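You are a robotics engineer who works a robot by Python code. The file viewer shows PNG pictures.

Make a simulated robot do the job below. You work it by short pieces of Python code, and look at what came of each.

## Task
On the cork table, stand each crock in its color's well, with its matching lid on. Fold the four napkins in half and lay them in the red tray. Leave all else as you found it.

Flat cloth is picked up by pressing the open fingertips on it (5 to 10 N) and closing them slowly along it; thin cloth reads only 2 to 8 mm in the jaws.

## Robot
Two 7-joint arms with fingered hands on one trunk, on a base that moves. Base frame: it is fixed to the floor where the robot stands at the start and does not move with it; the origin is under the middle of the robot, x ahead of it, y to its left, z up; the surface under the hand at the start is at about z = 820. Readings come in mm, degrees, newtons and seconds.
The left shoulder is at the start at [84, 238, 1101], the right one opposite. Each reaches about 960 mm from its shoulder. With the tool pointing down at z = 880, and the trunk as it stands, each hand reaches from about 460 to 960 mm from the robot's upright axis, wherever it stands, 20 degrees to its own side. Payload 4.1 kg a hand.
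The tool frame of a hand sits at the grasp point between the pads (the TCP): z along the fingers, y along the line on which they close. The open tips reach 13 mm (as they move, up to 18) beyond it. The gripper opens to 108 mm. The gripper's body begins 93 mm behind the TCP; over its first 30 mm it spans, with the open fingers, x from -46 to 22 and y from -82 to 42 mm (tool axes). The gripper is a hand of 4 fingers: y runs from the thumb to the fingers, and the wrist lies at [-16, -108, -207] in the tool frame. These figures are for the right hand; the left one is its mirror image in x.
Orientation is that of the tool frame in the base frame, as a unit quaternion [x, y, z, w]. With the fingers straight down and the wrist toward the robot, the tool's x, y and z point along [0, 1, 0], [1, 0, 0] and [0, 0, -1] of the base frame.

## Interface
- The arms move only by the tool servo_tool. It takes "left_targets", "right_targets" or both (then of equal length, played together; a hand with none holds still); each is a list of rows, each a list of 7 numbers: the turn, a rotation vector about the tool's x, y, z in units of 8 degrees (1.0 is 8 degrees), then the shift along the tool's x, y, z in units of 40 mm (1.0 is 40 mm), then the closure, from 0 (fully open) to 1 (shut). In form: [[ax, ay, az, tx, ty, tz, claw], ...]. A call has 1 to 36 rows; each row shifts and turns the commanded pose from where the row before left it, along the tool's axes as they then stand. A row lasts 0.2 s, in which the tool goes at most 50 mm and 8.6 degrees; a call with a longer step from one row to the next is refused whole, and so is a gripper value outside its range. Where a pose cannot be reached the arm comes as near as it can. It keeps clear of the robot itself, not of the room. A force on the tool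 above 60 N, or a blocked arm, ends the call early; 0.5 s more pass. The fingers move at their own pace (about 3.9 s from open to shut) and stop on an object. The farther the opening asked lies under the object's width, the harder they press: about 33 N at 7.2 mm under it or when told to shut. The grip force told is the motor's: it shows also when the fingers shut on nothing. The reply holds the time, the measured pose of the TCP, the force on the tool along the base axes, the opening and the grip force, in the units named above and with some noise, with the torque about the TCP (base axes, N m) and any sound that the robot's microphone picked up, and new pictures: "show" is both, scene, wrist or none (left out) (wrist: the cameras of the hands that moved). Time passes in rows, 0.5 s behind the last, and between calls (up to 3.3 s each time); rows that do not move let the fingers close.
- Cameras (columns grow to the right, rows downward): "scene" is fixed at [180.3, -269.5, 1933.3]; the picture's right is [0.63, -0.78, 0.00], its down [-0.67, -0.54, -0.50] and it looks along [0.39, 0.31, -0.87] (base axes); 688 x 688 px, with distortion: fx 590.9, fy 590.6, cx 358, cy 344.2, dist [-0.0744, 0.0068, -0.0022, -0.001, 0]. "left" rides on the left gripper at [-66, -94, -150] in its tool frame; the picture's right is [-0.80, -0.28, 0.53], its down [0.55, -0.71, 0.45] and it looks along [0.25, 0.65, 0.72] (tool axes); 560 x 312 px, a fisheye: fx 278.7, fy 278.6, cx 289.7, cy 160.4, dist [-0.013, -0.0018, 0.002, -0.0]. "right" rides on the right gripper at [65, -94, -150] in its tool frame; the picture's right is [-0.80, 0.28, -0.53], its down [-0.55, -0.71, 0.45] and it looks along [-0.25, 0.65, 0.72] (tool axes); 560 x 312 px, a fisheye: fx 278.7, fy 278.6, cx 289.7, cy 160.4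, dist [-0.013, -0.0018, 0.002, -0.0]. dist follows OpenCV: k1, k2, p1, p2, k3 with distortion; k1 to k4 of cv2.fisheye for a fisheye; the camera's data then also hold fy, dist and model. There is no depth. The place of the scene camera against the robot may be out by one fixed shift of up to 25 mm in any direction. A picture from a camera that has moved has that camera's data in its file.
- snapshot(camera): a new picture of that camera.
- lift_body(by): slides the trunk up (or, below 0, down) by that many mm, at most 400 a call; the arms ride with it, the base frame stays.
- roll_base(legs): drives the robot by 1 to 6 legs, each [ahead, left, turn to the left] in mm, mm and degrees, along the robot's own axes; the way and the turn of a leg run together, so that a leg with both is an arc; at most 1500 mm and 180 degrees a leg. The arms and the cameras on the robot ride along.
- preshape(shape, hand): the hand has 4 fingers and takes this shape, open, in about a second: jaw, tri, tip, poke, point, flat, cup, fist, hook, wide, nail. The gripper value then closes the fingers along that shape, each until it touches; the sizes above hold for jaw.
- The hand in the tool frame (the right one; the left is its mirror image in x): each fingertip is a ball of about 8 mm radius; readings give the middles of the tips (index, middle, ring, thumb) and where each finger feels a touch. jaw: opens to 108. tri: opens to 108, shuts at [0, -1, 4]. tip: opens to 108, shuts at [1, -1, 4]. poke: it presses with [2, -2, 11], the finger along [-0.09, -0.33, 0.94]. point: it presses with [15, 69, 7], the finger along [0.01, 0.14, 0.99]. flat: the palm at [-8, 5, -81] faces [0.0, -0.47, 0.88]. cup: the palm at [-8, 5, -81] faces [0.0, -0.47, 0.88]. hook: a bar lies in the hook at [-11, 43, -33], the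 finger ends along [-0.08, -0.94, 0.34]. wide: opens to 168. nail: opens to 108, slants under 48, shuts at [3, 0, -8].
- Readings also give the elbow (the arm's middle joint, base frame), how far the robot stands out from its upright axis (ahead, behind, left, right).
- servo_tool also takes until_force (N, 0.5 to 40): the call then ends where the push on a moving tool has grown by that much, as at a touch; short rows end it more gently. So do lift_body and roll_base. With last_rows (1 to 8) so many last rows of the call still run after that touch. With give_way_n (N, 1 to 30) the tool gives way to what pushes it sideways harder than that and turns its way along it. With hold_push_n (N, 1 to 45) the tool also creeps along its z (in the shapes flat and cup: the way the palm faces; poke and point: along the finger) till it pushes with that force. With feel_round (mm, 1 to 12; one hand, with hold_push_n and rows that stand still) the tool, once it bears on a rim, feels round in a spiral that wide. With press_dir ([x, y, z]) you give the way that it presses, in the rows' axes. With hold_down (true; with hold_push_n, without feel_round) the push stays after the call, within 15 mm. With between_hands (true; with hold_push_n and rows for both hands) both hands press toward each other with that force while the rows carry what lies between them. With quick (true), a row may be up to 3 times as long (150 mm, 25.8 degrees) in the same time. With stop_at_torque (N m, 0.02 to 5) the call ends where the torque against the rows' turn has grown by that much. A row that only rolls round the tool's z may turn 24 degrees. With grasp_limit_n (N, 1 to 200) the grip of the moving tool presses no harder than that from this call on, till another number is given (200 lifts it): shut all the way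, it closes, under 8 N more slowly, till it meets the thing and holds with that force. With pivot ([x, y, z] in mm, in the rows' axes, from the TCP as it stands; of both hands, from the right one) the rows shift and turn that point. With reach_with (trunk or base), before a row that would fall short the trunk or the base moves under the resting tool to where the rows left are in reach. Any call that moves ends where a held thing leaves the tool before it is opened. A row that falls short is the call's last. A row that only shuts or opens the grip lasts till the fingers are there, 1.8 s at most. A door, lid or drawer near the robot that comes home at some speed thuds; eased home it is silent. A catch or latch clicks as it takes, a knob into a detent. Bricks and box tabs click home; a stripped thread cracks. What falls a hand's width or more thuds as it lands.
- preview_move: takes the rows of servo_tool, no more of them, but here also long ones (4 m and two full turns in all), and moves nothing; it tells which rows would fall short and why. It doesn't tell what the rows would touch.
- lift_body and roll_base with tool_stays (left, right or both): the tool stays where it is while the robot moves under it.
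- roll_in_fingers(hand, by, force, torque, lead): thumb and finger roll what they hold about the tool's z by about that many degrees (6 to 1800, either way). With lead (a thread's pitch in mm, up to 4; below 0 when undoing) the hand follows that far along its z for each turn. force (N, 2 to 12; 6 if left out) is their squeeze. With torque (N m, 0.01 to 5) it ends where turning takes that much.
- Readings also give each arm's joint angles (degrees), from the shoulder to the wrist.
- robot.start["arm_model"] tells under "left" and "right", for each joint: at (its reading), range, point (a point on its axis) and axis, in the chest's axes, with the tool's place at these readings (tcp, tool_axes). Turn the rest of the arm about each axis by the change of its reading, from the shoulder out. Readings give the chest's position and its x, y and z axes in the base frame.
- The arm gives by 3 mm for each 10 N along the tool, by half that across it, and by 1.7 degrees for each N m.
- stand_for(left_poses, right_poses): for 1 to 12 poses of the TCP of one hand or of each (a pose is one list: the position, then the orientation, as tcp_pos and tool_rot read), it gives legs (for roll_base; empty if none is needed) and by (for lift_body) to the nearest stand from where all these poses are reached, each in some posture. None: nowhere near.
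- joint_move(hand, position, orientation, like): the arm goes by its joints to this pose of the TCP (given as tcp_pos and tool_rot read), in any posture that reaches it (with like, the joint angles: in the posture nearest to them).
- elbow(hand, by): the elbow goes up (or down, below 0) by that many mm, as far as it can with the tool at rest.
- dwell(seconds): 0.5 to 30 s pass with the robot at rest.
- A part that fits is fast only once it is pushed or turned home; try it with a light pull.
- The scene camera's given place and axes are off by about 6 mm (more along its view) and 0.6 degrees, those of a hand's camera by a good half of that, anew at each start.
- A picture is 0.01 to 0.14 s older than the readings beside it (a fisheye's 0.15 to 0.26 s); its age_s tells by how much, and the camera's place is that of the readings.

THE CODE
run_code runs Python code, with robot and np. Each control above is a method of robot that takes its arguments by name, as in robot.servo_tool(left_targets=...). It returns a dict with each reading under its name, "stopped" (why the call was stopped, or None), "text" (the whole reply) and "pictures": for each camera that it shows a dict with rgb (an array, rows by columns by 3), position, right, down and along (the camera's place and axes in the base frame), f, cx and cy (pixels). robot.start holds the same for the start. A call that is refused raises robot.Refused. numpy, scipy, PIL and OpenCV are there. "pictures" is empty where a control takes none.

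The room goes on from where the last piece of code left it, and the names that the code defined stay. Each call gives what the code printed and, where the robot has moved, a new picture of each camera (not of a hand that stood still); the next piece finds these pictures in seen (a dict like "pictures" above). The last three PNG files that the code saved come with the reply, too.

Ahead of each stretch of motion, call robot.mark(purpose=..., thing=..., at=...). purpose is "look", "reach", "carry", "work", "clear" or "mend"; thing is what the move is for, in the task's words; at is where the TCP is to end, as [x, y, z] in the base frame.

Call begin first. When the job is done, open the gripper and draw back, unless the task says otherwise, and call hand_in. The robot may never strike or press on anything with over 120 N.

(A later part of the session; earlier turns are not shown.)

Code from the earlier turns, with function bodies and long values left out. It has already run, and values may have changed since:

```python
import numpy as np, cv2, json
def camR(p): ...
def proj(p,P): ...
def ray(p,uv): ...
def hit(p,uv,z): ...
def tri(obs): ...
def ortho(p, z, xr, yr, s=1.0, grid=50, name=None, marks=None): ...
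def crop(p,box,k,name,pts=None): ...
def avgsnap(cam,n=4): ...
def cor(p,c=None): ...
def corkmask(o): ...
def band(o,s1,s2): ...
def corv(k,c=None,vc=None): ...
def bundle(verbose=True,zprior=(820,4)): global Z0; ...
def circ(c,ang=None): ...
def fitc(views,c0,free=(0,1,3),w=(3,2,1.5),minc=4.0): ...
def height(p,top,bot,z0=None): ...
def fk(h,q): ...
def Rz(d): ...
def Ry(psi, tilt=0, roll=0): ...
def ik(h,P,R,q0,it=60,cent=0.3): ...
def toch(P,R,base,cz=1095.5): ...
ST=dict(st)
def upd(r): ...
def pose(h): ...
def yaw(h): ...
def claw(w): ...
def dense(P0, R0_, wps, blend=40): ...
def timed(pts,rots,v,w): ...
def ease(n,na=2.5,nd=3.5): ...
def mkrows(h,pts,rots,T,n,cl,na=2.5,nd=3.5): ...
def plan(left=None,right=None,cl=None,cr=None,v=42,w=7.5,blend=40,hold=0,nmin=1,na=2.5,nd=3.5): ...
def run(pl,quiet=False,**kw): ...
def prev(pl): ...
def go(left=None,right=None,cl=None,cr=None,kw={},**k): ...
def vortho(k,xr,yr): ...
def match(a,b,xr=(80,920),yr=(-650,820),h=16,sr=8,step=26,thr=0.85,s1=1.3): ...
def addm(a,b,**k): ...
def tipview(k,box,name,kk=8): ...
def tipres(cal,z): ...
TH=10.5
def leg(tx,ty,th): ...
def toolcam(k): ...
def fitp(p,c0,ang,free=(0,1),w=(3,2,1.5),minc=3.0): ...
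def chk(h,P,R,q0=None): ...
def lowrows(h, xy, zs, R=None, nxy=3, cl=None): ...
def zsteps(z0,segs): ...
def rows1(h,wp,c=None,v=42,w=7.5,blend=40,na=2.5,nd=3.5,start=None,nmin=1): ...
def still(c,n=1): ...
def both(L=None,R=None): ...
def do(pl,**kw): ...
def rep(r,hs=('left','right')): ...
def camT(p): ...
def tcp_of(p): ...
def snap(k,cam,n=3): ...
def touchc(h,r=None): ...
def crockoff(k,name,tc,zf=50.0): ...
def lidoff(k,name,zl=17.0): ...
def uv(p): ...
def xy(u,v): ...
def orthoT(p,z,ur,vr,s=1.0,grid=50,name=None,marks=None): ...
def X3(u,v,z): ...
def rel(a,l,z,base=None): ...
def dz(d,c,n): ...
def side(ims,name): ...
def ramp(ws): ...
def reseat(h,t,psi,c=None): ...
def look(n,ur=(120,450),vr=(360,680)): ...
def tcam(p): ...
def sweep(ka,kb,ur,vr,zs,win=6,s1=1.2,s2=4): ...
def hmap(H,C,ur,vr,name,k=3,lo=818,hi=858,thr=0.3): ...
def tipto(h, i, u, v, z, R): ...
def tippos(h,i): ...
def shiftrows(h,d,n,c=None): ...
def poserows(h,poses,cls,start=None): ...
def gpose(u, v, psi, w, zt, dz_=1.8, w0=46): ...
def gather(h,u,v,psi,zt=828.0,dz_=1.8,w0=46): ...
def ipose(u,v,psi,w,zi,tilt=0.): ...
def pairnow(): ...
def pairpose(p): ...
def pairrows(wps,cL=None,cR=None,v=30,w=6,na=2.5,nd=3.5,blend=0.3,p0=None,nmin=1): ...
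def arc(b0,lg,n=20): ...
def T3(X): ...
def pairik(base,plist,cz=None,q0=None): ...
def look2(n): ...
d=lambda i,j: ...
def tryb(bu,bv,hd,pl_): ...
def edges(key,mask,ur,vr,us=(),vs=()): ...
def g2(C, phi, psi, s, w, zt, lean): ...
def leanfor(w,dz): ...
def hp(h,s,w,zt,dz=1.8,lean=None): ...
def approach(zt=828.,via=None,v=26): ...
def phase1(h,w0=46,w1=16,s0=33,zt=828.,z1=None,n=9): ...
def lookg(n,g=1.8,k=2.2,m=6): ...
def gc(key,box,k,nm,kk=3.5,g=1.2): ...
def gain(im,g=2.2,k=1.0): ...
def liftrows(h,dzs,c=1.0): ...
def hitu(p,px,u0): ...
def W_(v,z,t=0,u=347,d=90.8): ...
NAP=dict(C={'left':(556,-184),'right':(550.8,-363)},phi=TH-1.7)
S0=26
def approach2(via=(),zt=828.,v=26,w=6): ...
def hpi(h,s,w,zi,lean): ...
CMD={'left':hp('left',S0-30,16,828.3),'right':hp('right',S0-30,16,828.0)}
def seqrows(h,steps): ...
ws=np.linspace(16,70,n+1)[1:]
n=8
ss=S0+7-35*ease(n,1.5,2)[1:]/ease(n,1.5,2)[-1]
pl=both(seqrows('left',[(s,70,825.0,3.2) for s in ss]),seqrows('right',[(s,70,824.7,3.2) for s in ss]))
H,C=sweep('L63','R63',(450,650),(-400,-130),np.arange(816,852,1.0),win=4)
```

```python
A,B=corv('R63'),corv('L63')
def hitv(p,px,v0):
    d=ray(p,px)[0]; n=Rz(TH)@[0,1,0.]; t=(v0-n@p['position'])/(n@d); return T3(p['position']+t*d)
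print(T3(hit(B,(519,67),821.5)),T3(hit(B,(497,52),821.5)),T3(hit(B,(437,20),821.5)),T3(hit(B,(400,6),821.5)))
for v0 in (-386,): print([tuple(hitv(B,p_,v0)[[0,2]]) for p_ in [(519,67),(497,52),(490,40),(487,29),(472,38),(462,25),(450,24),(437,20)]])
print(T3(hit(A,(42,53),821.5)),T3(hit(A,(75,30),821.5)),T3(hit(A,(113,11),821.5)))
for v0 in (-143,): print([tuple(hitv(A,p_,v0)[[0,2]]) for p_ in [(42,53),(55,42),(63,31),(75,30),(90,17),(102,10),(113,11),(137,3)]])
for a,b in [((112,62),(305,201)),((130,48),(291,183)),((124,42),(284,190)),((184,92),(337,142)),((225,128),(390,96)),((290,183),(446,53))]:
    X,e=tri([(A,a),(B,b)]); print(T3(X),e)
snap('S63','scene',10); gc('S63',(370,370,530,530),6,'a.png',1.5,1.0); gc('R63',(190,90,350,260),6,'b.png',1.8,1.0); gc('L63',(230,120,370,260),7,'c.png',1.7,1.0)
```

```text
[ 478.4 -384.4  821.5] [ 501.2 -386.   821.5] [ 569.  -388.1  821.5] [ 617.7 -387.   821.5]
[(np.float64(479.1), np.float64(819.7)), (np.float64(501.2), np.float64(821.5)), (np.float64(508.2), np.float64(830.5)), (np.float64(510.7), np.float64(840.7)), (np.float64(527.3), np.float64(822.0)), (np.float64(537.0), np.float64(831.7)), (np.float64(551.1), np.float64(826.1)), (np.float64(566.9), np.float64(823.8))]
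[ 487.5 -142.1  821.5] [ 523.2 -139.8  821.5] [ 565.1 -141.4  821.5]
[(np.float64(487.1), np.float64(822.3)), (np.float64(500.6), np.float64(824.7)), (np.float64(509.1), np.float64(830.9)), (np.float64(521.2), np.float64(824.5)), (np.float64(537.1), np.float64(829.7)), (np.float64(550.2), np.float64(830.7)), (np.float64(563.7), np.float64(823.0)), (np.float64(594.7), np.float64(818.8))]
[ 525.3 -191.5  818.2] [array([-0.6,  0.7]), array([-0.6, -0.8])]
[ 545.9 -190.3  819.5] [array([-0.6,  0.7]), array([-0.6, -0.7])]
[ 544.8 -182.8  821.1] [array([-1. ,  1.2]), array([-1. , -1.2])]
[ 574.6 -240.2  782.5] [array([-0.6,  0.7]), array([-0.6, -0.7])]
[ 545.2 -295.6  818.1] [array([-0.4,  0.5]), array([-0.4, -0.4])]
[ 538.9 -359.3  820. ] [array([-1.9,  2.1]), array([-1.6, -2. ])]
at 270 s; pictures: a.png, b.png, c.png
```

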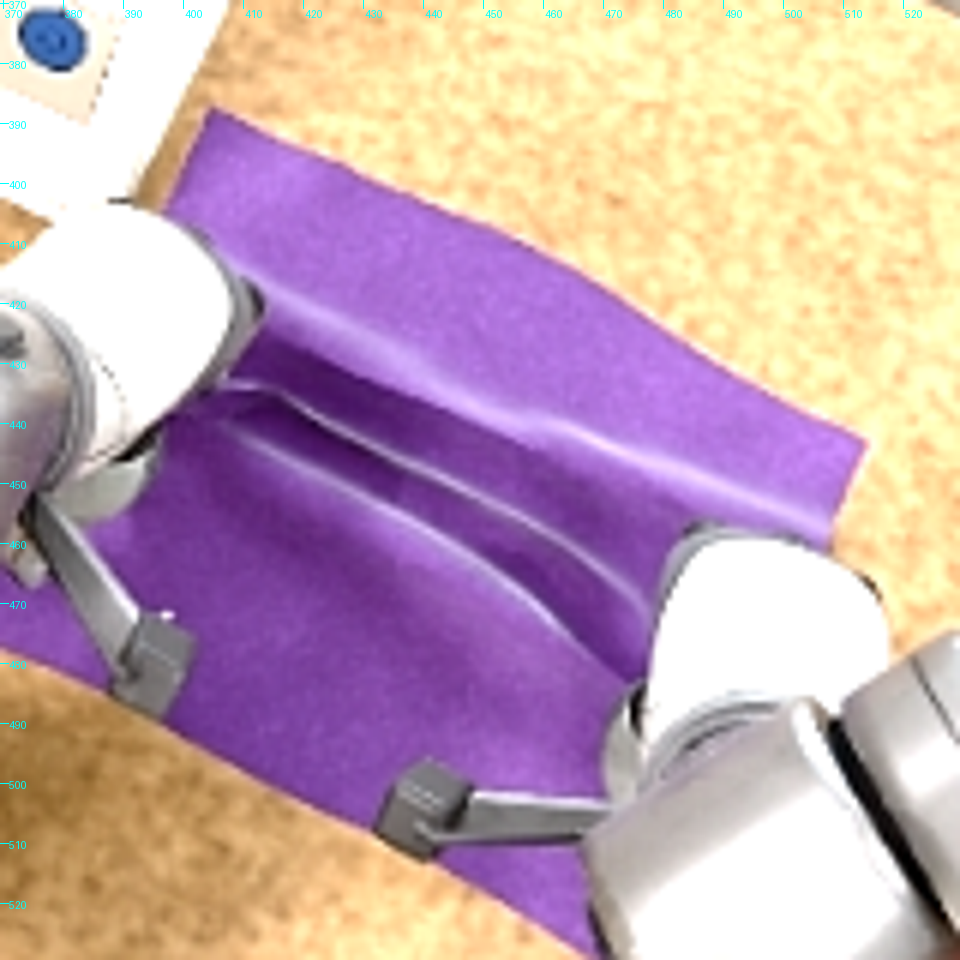

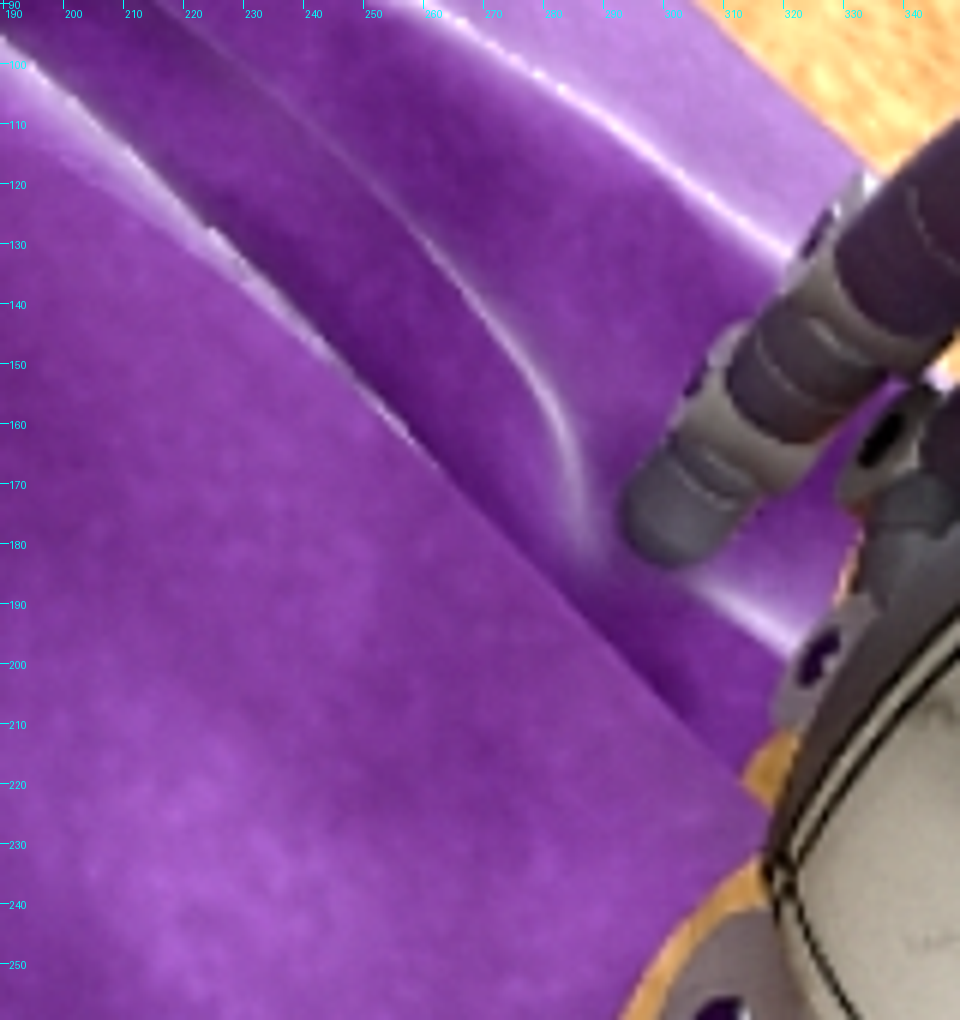

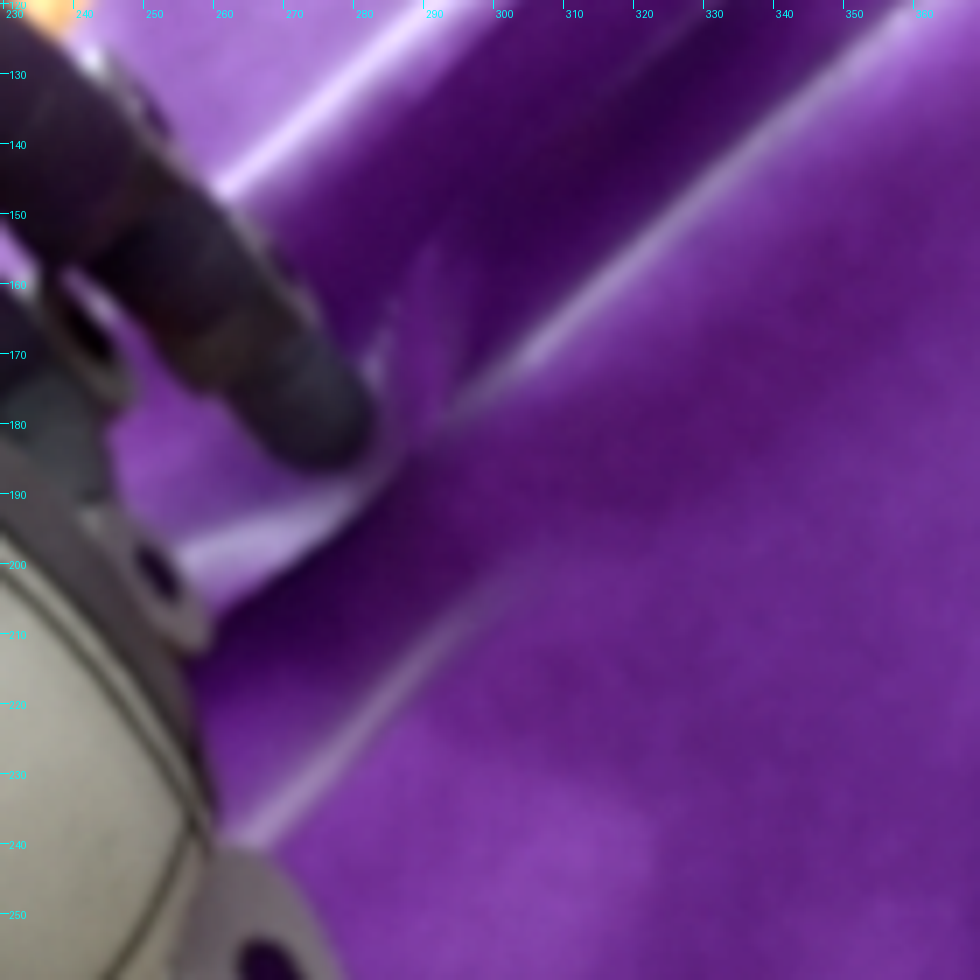

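```python
s1=S0+7-35
st=[(s1,70,829,3.2),(s1+1,70,836,2.5),(s1+2,64,846,1.5),(s1+3,58,854,0.5),(s1+4,52,858,0)]
pl=both(seqrows('left',st),seqrows('right',st))
for h in ('left','right'):
    pl[h+'_targets']+=seqrows(h,[(s1+5,w,858,0) for w in (46,40,34,28,24)])
robot.mark(purpose='mend',thing='purple napkin',at=[float(x) for x in CMD['right'][0]])
r=do(pl); print([[tippos(h,i) for i in (0,3)] for h in ('left','right')]); lookg(64,1.0,1.7); snap('S64','scene',4)
side([gain(orthoT(corv(k),821.5,(400,710),(-420,-110),1.8),1,1.5) for k in ('L64','R64','S64')],'c.png')
```

```text
t 272.2 stopped: None
  left [562.2 -80.5 863.4] yaw 1.0 z [ 0.  0. -1.] F [-1.4, 2.1, -0.5] w 26.6 g 4.7 
     q [31.3, 54.1, -50.3, 120.4, 21.4, -83.9, 78.9] elb [295.0, 235.0, 1041.0] 
     tips [[0.4, 21.0, 5.3], [9.2, -3.6, -50.7], [27.1, -8.1, -60.4], [1.6, -21.4, 2.5]] touch None mean None
  right [ 590.6 -261.   863.5] yaw 16.7 z [-0.003  0.002 -1.   ] F [0.1, -0.7, -0.7] w 27.9 g 0.0 
     q [89.1, 20.8, -99.0, 68.8, -111.2, 37.3, -127.7] elb [314.0, -541.0, 1235.0] 
     tips [[0.3, 20.1, 3.8], [-9.1, -3.7, -50.9], [-26.9, -6.9, -60.4], [-1.2, -23.1, 3.1]] touch None mean None
   stopped : None
   text : time_s: 272.2
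left_tcp_pos: [562.2, -80.5, 863.4]
left_tool_rot: [0.701, 0.713, 0.0, 0.0]
left_ft_force: [-1.4, 2.1, -0.5]
left_ft_torque: [-0.37, -0.49, -0.17]
left_width: 26.6
left_grasp_force: 4.7
left_shape: tip
left_fingertips: [[0.4, 21.0, 5.3], [9.2, -3.6, -50.7], [27.1, -8.1, -60.4], [1.6, -21.4, 2.5]]
left_joint angles: [31.3, 54.1, -50.3, 120.4, 21.4, -83.9, 78.9]
left_elbow: [295.0, 235.0, 1041.0]
right_tcp_pos: [590.6, -261.0, 863.5]
right_tool_rot: [0.597, 0.802, 0.0, -0.002]
right_ft_force: [0.1, -0.7, -0.7]
right_ft_torque: [0.08, -0.2, 0.07]
right_width: 27.9
right_grasp_force: 0.0
right_shape: tip
right_fingertips: [[0.3, 20.1, 3.8], [-9.1, -3.7, -50.9], [-26.9, -6.9, -60.4], [-1.2, -23.1, 3.1]]
right_joint angles: [89.1, 20.8, -99.0, 68.8, -111.2, 37.3, -127.7]
right_elbow: [314.0, -541.0, 1235.0]
left joints allow a turn about the tool's z of: [250.0, -40.0]
right joints allow a turn about the tool's z of: [100.0, -10.0]
trunk travel left (down, up): [-734.0, 206.0]
robot x, y, heading: [-88.5, -204.9, -14.4]
stands out: [730.0, 290.0, 600.0, 310.0]
chest position: [-84.5, -200.1, 1227.1]
chest axes: [[0.9688, -0.2479, -0.0044], [0.2479, 0.9688, -0.0015], [0.0046, 0.0004, 1.0]]
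   time_s : 272.2
   left_tcp_pos : [562.2, -80.5, 863.4]
   left_tool_rot : [0.701, 0.713, 0.0, 0.0]
   left_ft_force : [-1.4, 2.1, -0.5]
   left_ft_torque : [-0.37, -0.49, -0.17]
   left_width : 26.6
   left_grasp_force : 4.7
   left_shape : tip
   left_fingertips : [[0.4, 21.0, 5.3], [9.2, -3.6, -50.7], [27.1, -8.1, -60.4], [1.6, -21.4, 2.5]]
   left_joint angles : [31.3, 54.1, -50.3, 120.4, 21.4, -83.9, 78.9]
   left_elbow : [295.0, 235.0, 1041.0]
   right_tcp_pos : [590.6, -261.0, 863.5]
   right_tool_rot : [0.597, 0.802, 0.0, -0.002]
   right_ft_force : [0.1, -0.7, -0.7]
   right_ft_torque : [0.08, -0.2, 0.07]
   right_width : 27.9
   right_grasp_force : 0.0
   right_shape : tip
   right_fingertips : [[0.3, 20.1, 3.8], [-9.1, -3.7, -50.9], [-26.9, -6.9, -60.4], [-1.2, -23.1, 3.1]]
   right_joint angles : [89.1, 20.8, -99.0, 68.8, -111.2, 37.3, -127.7]
   right_elbow : [314.0, -541.0, 1235.0]
   trunk travel left (down, up) : [-734.0, 206.0]
   robot x, y, heading : [-88.5, -204.9, -14.4]
   stands out : [730.0, 290.0, 600.0, 310.0]
   chest position : [-84.5, -200.1, 1227.1]
   chest axes : [[0.9688, -0.2479, -0.0044], [0.2479, 0.9688, -0.0015], [0.0046, 0.0004, 1.0]]
[[array([ 558.9, -184.7,  858.1]), array([ 517.3, -176.5,  860.9])], [array([ 553.1, -361.8,  859.7]), array([ 510.3, -367.9,  860.5])]]
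at 272 s; pictures: scene, right, left, a.png, b.png, c.png
```

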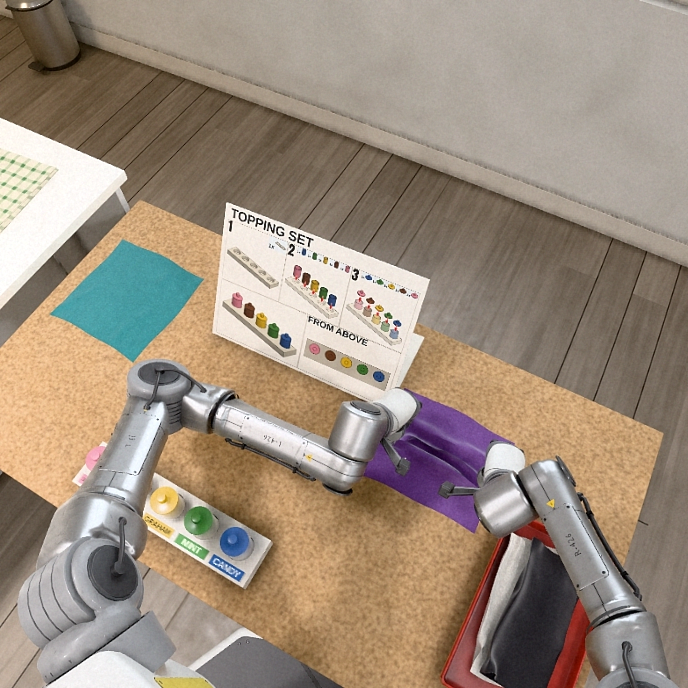

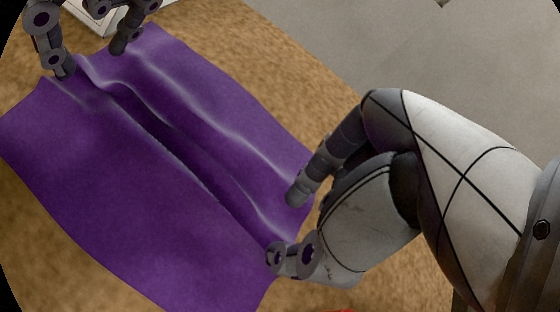

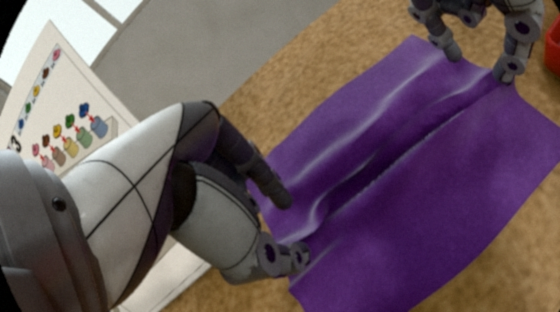

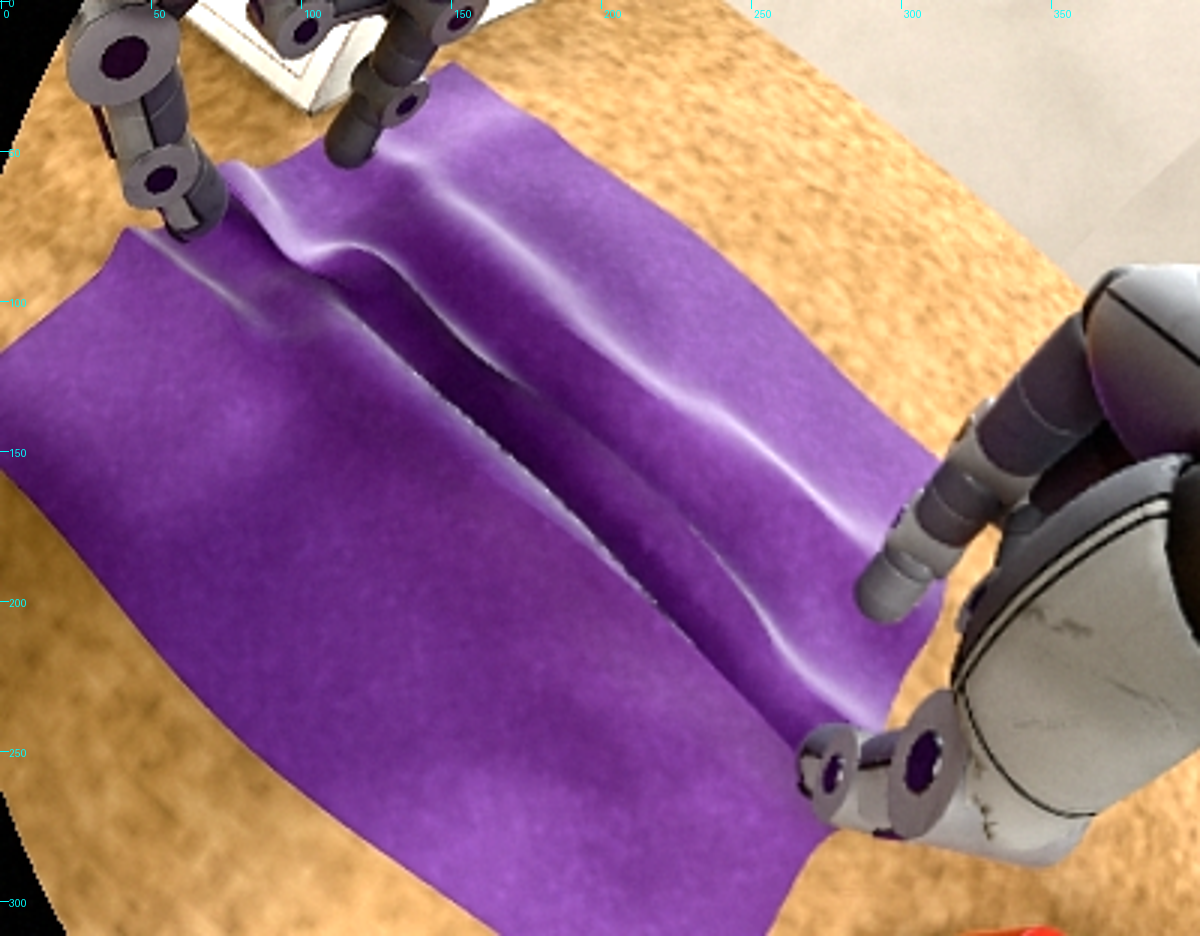

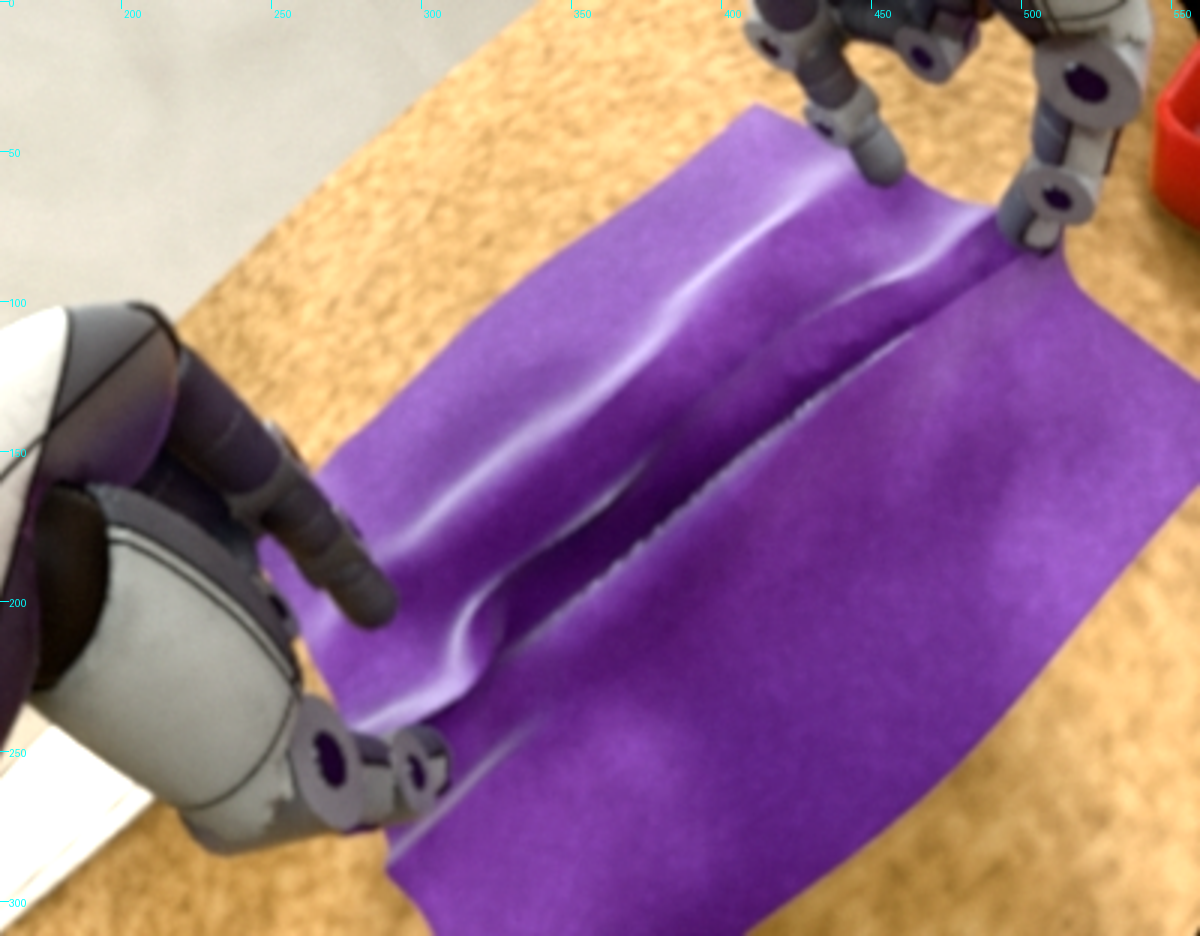

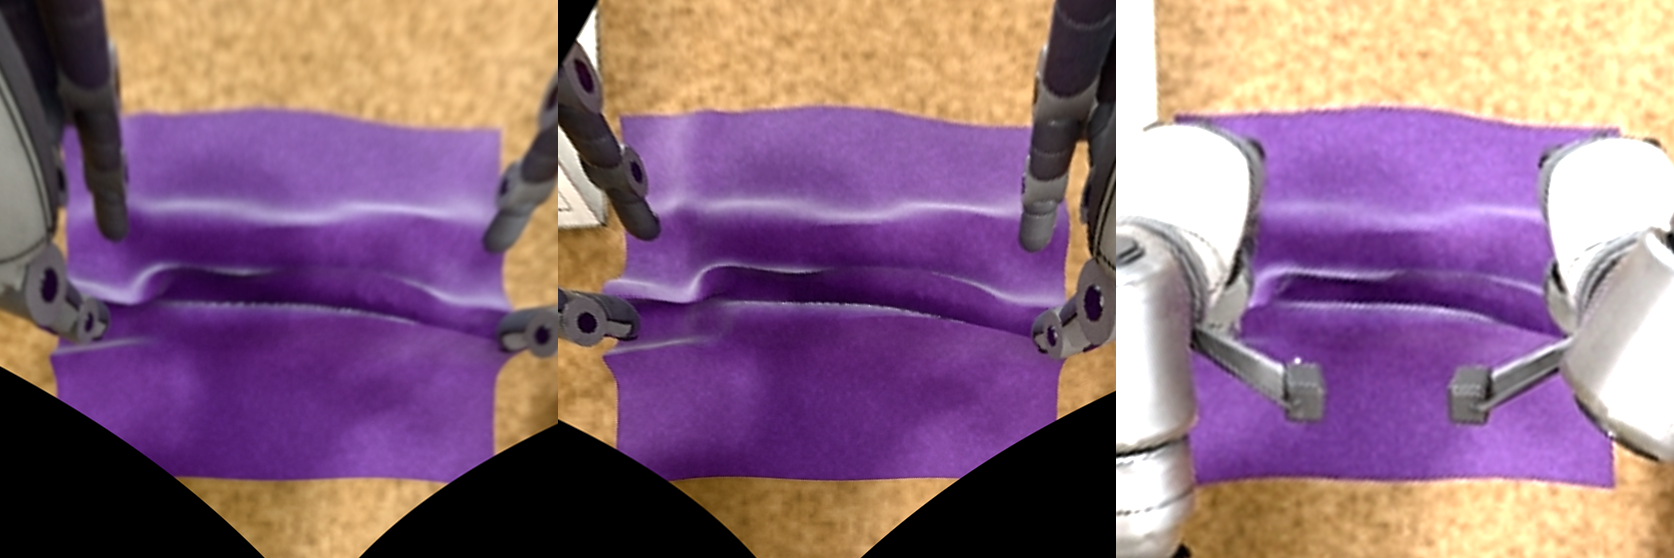

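```python
NAP=dict(C={'left':(0,-181),'right':(0,-366)},phi=TH)   # s is now the index's u
CMD={h:pose(h) for h in ('left','right')}
Ls=[(560,24,852,0.5),(560.5,24,843,0.5),(561,24,835,0.5),(561,24,830,0.5),(561,24,827.5,0.5),(561,24,827.5,0.5)]+[(561-(24-w)*0.15,w,827.5+max(0,12-w)*0.15,0.5) for w in (20,16,12,8,4,0,0)]
Rs=[(560,22,853,1),(564,22,844,2),(565,22,836,2.5),(564,22,830,2.5),(564,22,826.2,2.5),(564,22,825.8,2.5),(560,18,825.8,2.5),(556,14,825.8,2.5),(552,10,826,2.5),(549.5,6,826.8,2.0),(549,0,828,1.5),(549,0,828.6,1.2),(549,0,828.8,1.2)]
pl=both(seqrows('left',Ls),seqrows('right',Rs))
robot.mark(purpose='mend',thing='purple napkin',at=[float(x) for x in CMD['right'][0]])
r=do(pl,grasp_limit_n=8,quiet=True); print(r['stopped'],[[tippos(h,i) for i in (0,3)] for h in ('left','right')],[(ST[h+'_width'],ST[h+'_grasp_force'],ST[h+'_ft_force']) for h in ('left','right')]); lookg(65,1.0,1.7)
```

```text
None [[array([ 556.2, -184.1,  830.8]), array([ 541. , -180.1,  830.9])], [array([ 549. , -363.4,  830.8]), array([ 534.8, -367. ,  831.8])]] [(10.1, 7.9, [-2.2, 1.2, 0.7]), (13.1, 7.8, [0.6, 0.1, 0.8])]
at 275 s; pictures: scene, right, left, a.png, b.png
```

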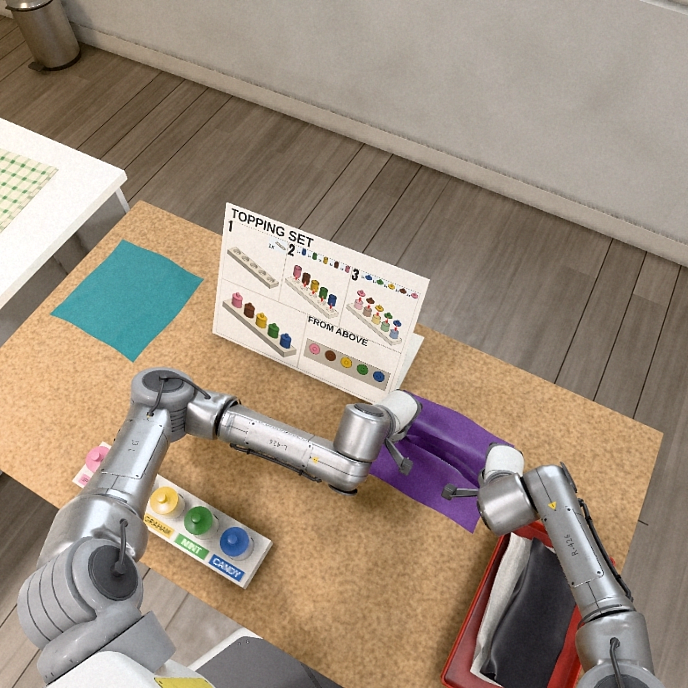

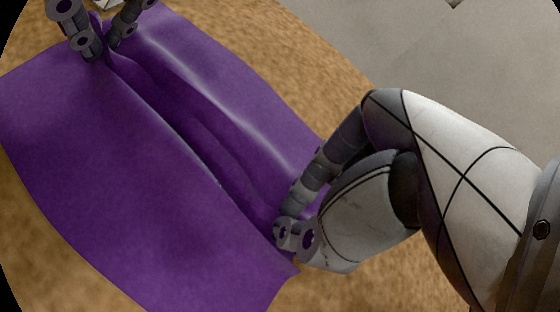

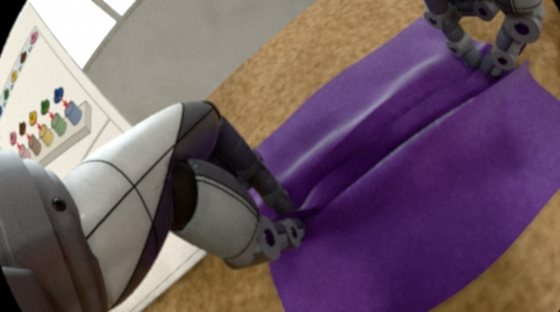

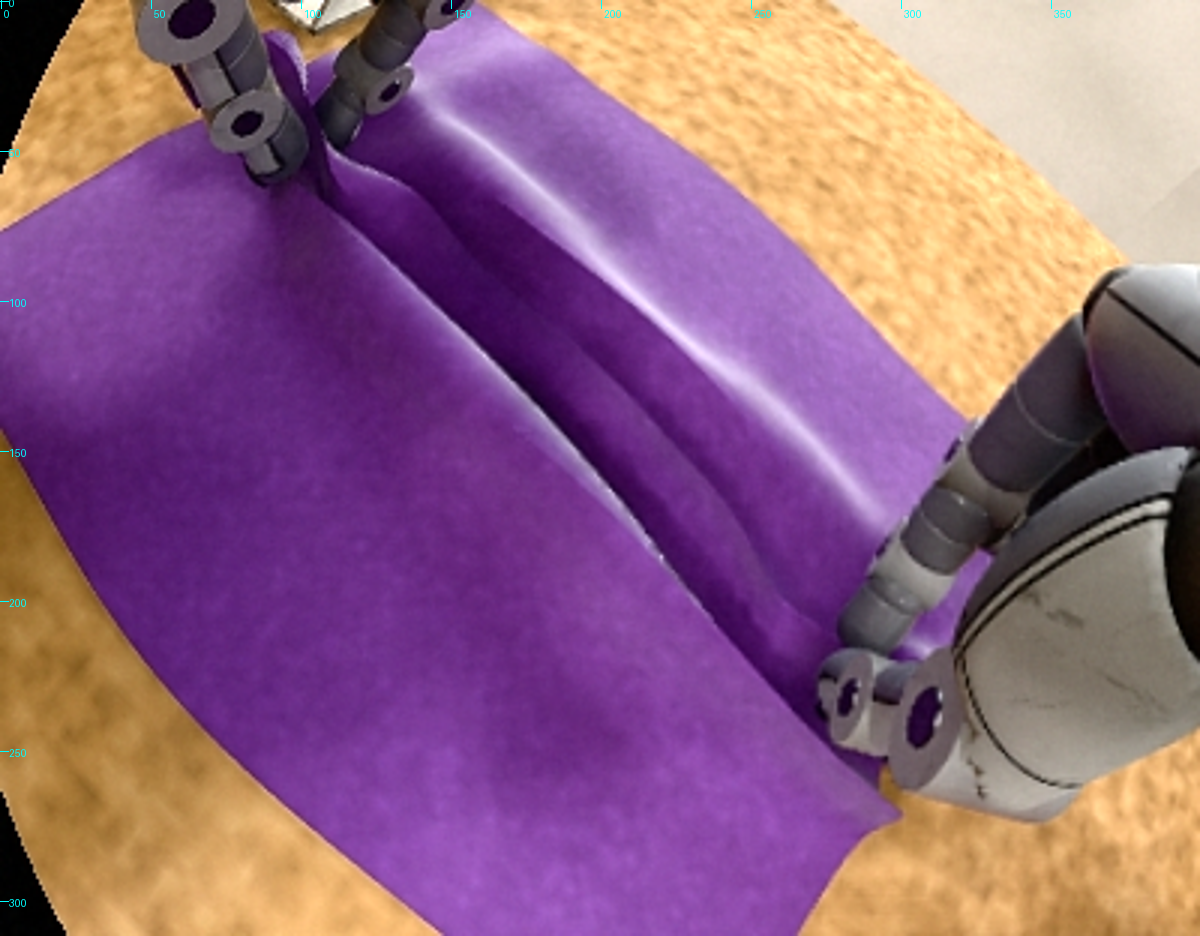

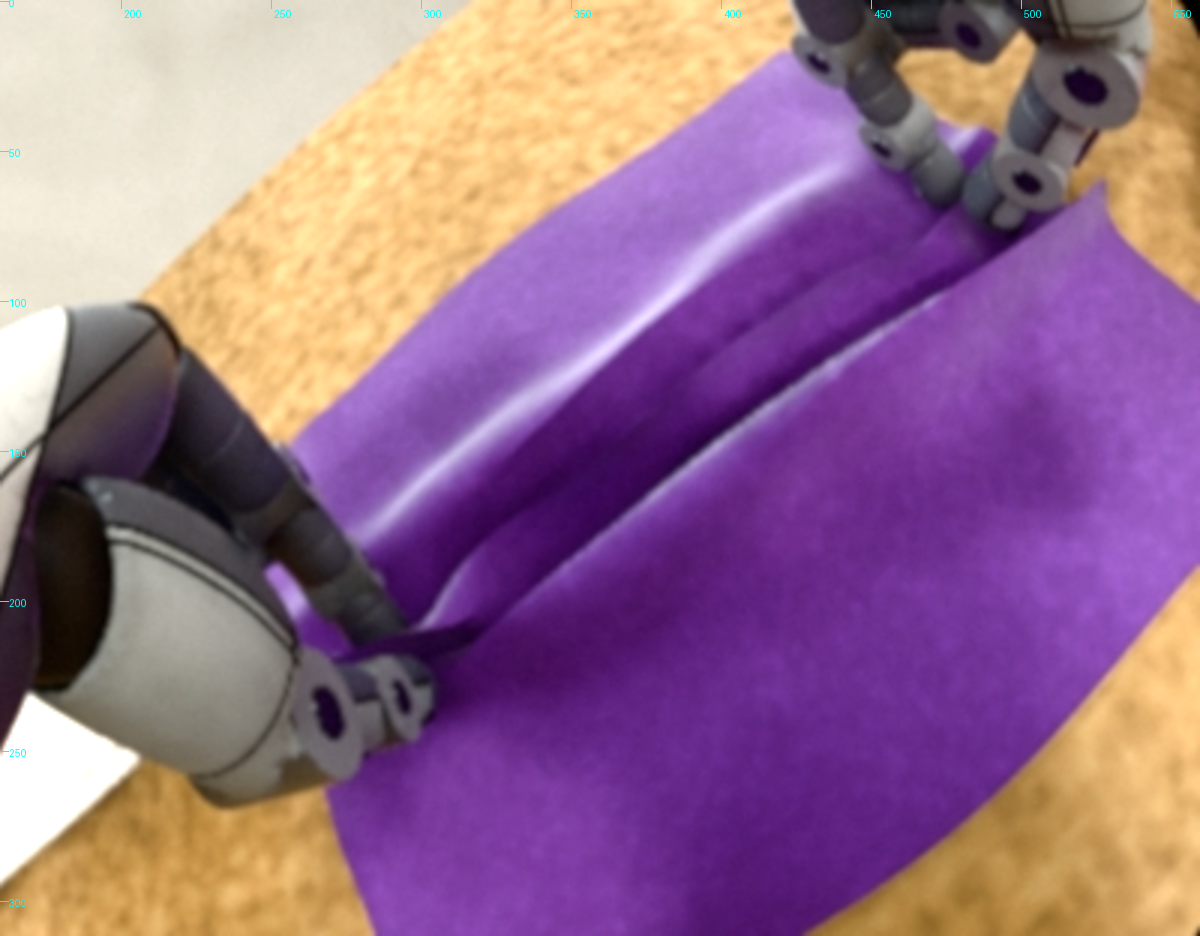

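```python
dzs=[1.5,2.5,4,6,8,8,6,3]
robot.mark(purpose='work',thing='purple napkin',at=[float(x) for x in pose('right')[0]+[0,0,39]])
r=run(both(liftrows('left',dzs),liftrows('right',dzs)),quiet=True)
def brief(r): print(r['stopped'],[[tippos(h,i) for i in (0,3)] for h in ('left','right')],[(ST[h+'_width'],ST[h+'_grasp_force'],ST[h+'_ft_force']) for h in ('left','right')])
brief(r); lookg(66,1.0,1.7); snap('S66','scene',4)
side([gain(orthoT(corv(k),821.5,(400,710),(-420,-110),1.8),1,1.5) for k in ('L66','R66','S66')],'c.png')
```

```text
None [[array([ 557.8, -182.1,  869.6]), array([ 542.4, -179.5,  869.9])], [array([ 549. , -363.3,  869. ]), array([ 533.6, -366.7,  869.5])]] [(6.7, 7.5, [0.9, 1.7, -0.6]), (10.4, 8.1, [0.4, -1.5, -0.8])]
at 277 s; pictures: scene, right, left, a.png, b.png, c.png
```

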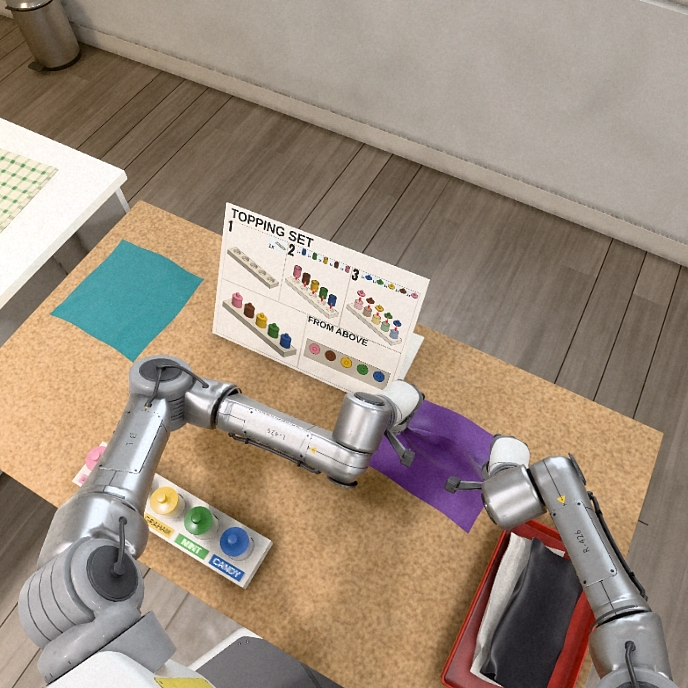

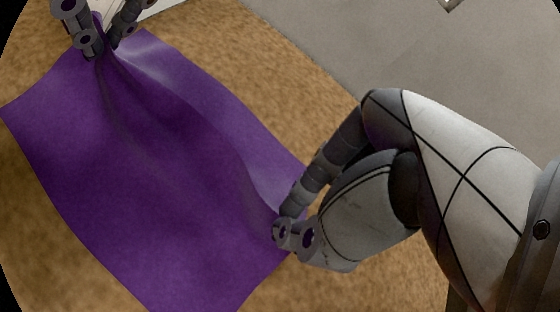

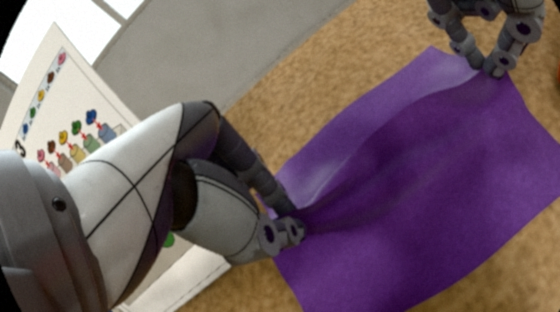

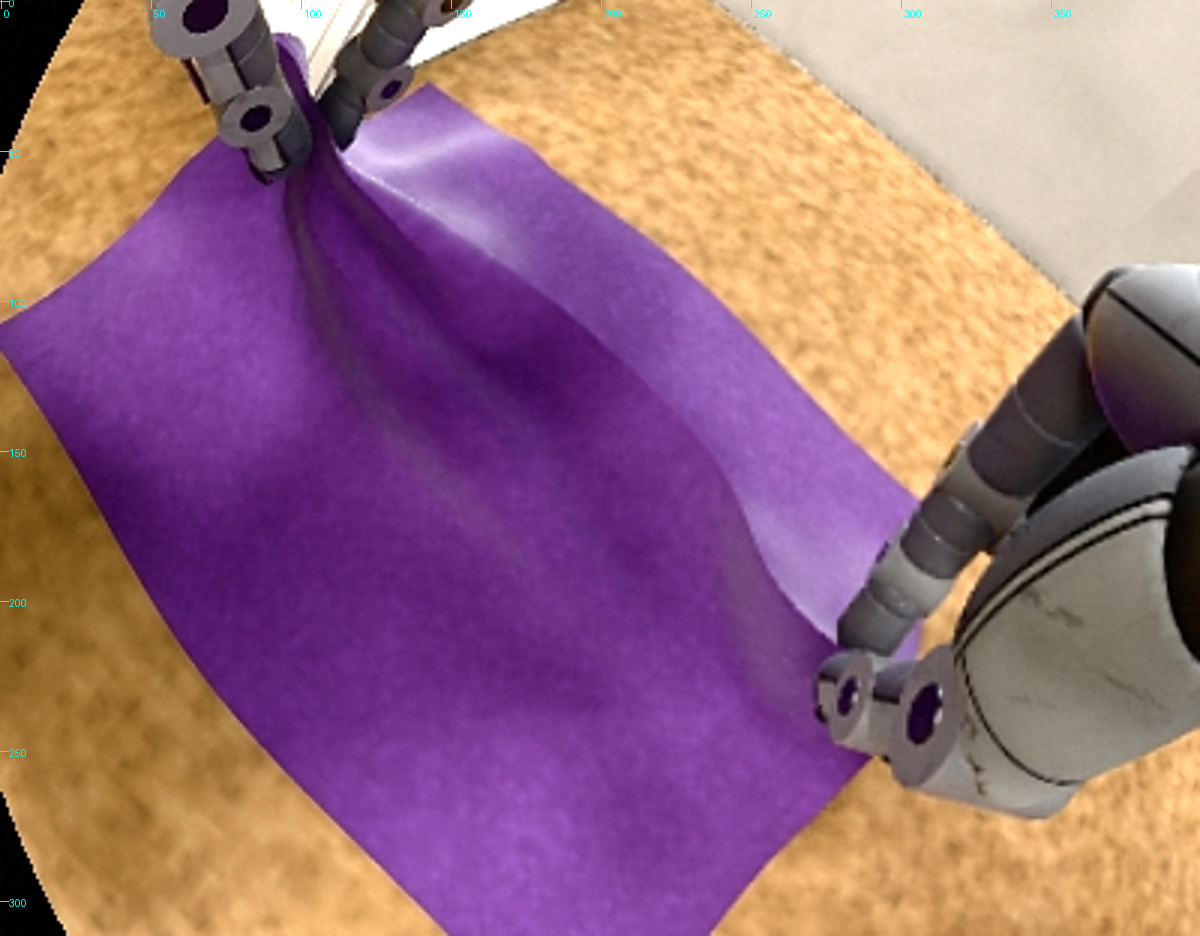

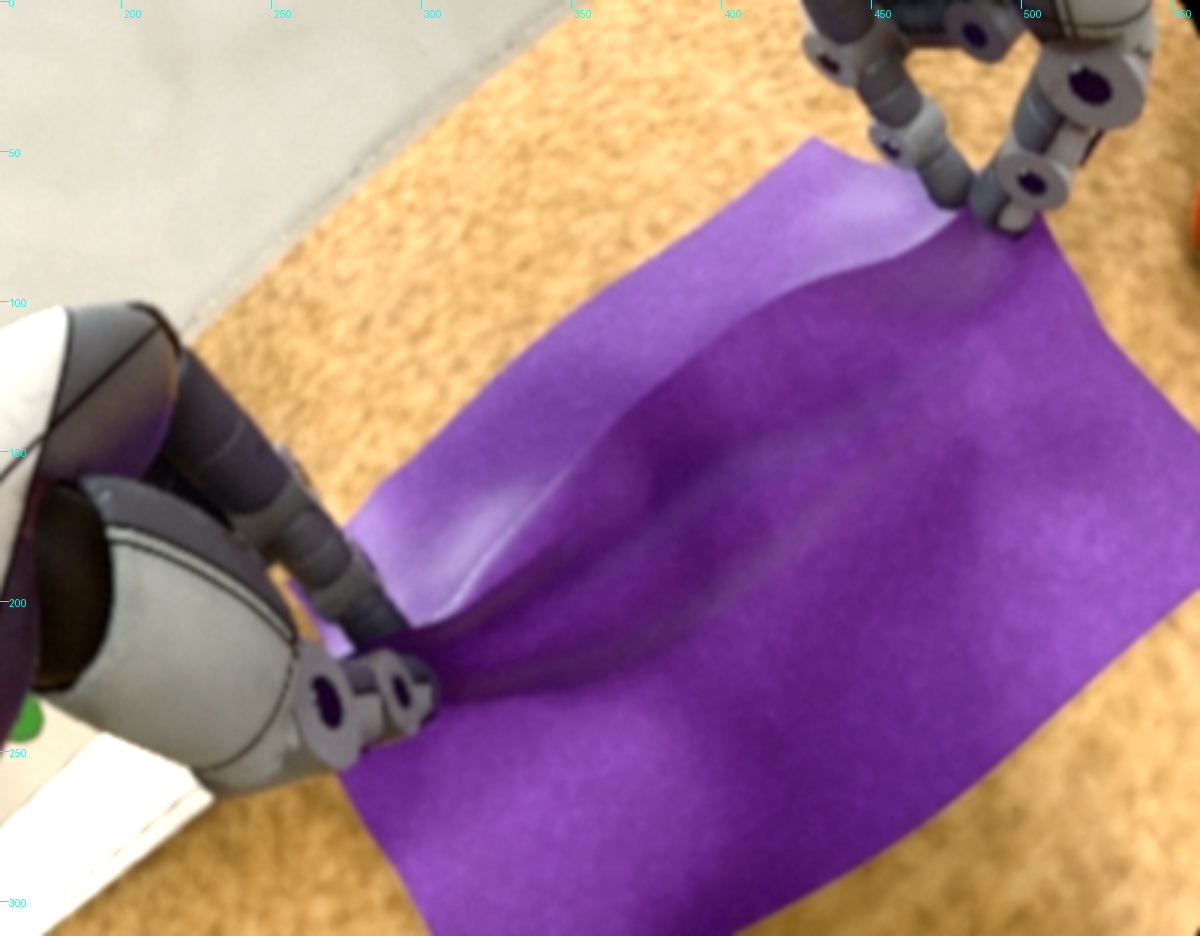

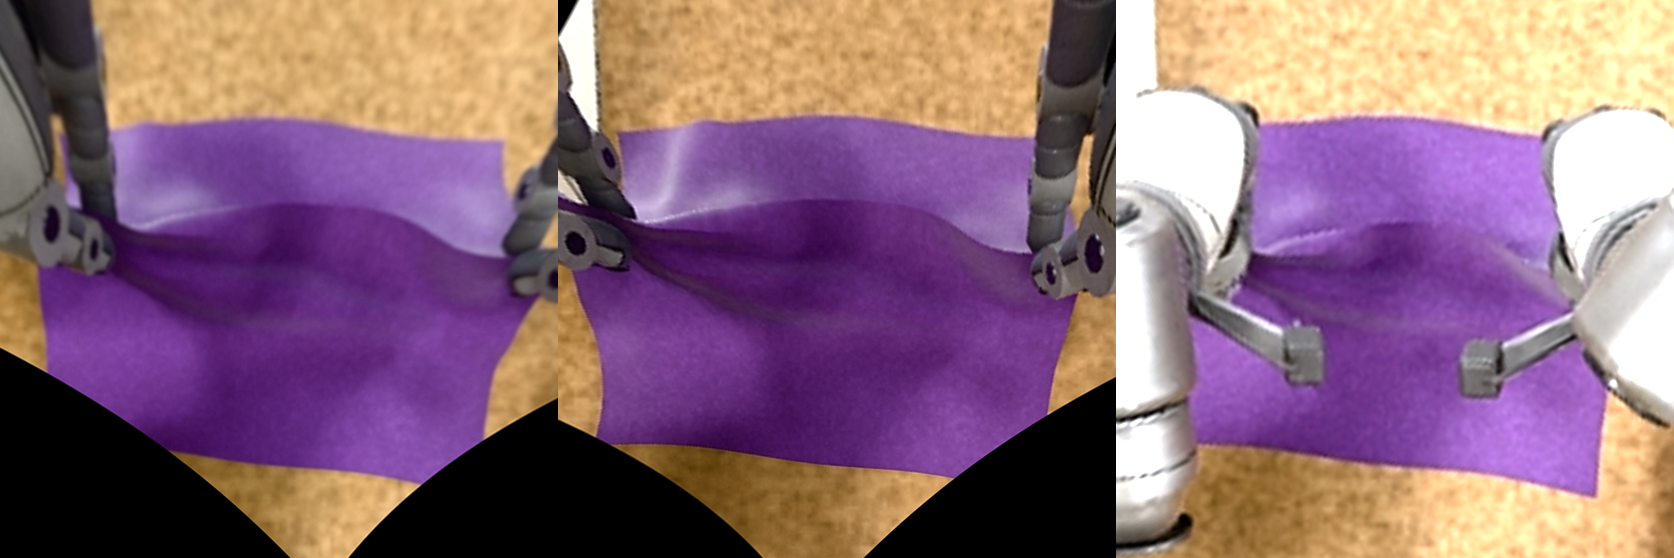

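```python
p=pairnow(); p[7]=-1; print(p.round(1)); d0=p[4]
hang=W_(-590,1002,0,u=343,d=d0)
wps=[[p[0]-2,p[1]-2,955,p[3],d0,p[5],p[6],0,0],[522,-300,1022,TH-12,d0,-8,8,0,0],[415,-470,1026,TH-58,d0,-8,8,0,0],[348,-570,1018,TH-86,d0,-8,8,0,0],hang]
pl=pairrows(wps,v=24,w=4.6,na=3,nd=5,blend=0.45); print(len(pl['left_targets']))
robot.mark(purpose='carry',thing='purple napkin',at=[float(x) for x in pairpose(hang)[1][0]])
r=do(pl,quiet=True); brief(r); print(ST['left_joint angles'],ST['right_joint angles']); lookg(67,1.0,1.6); snap('S67','scene',4); gc('S67',(420,480,688,688),4,'c.png',1.3,1.0)
```

```text
[ 545.9 -273.4  872.3    7.8   93.2   -5.7   10.6   -1.     0.4]
29
None [[array([ 434.9, -598.7,  998.8]), array([ 438.6, -583.2,  999. ])], [array([ 254.1, -598.4,  998.7]), array([ 250.9, -582.9, 1000.6])]] [(7.4, 7.6, [-0.6, 0.8, 1.5]), (10.4, 8.1, [1.0, -0.5, -0.2])]
[72.9, 18.4, -54.9, 81.2, 72.9, -66.3, -2.9] [104.9, 55.1, -106.1, 119.4, -104.9, 89.6, -38.5]
settled by [ 0.4  0.4 -0.2]
at 285 s; pictures: scene, right, left, a.png, b.png, c.png
```

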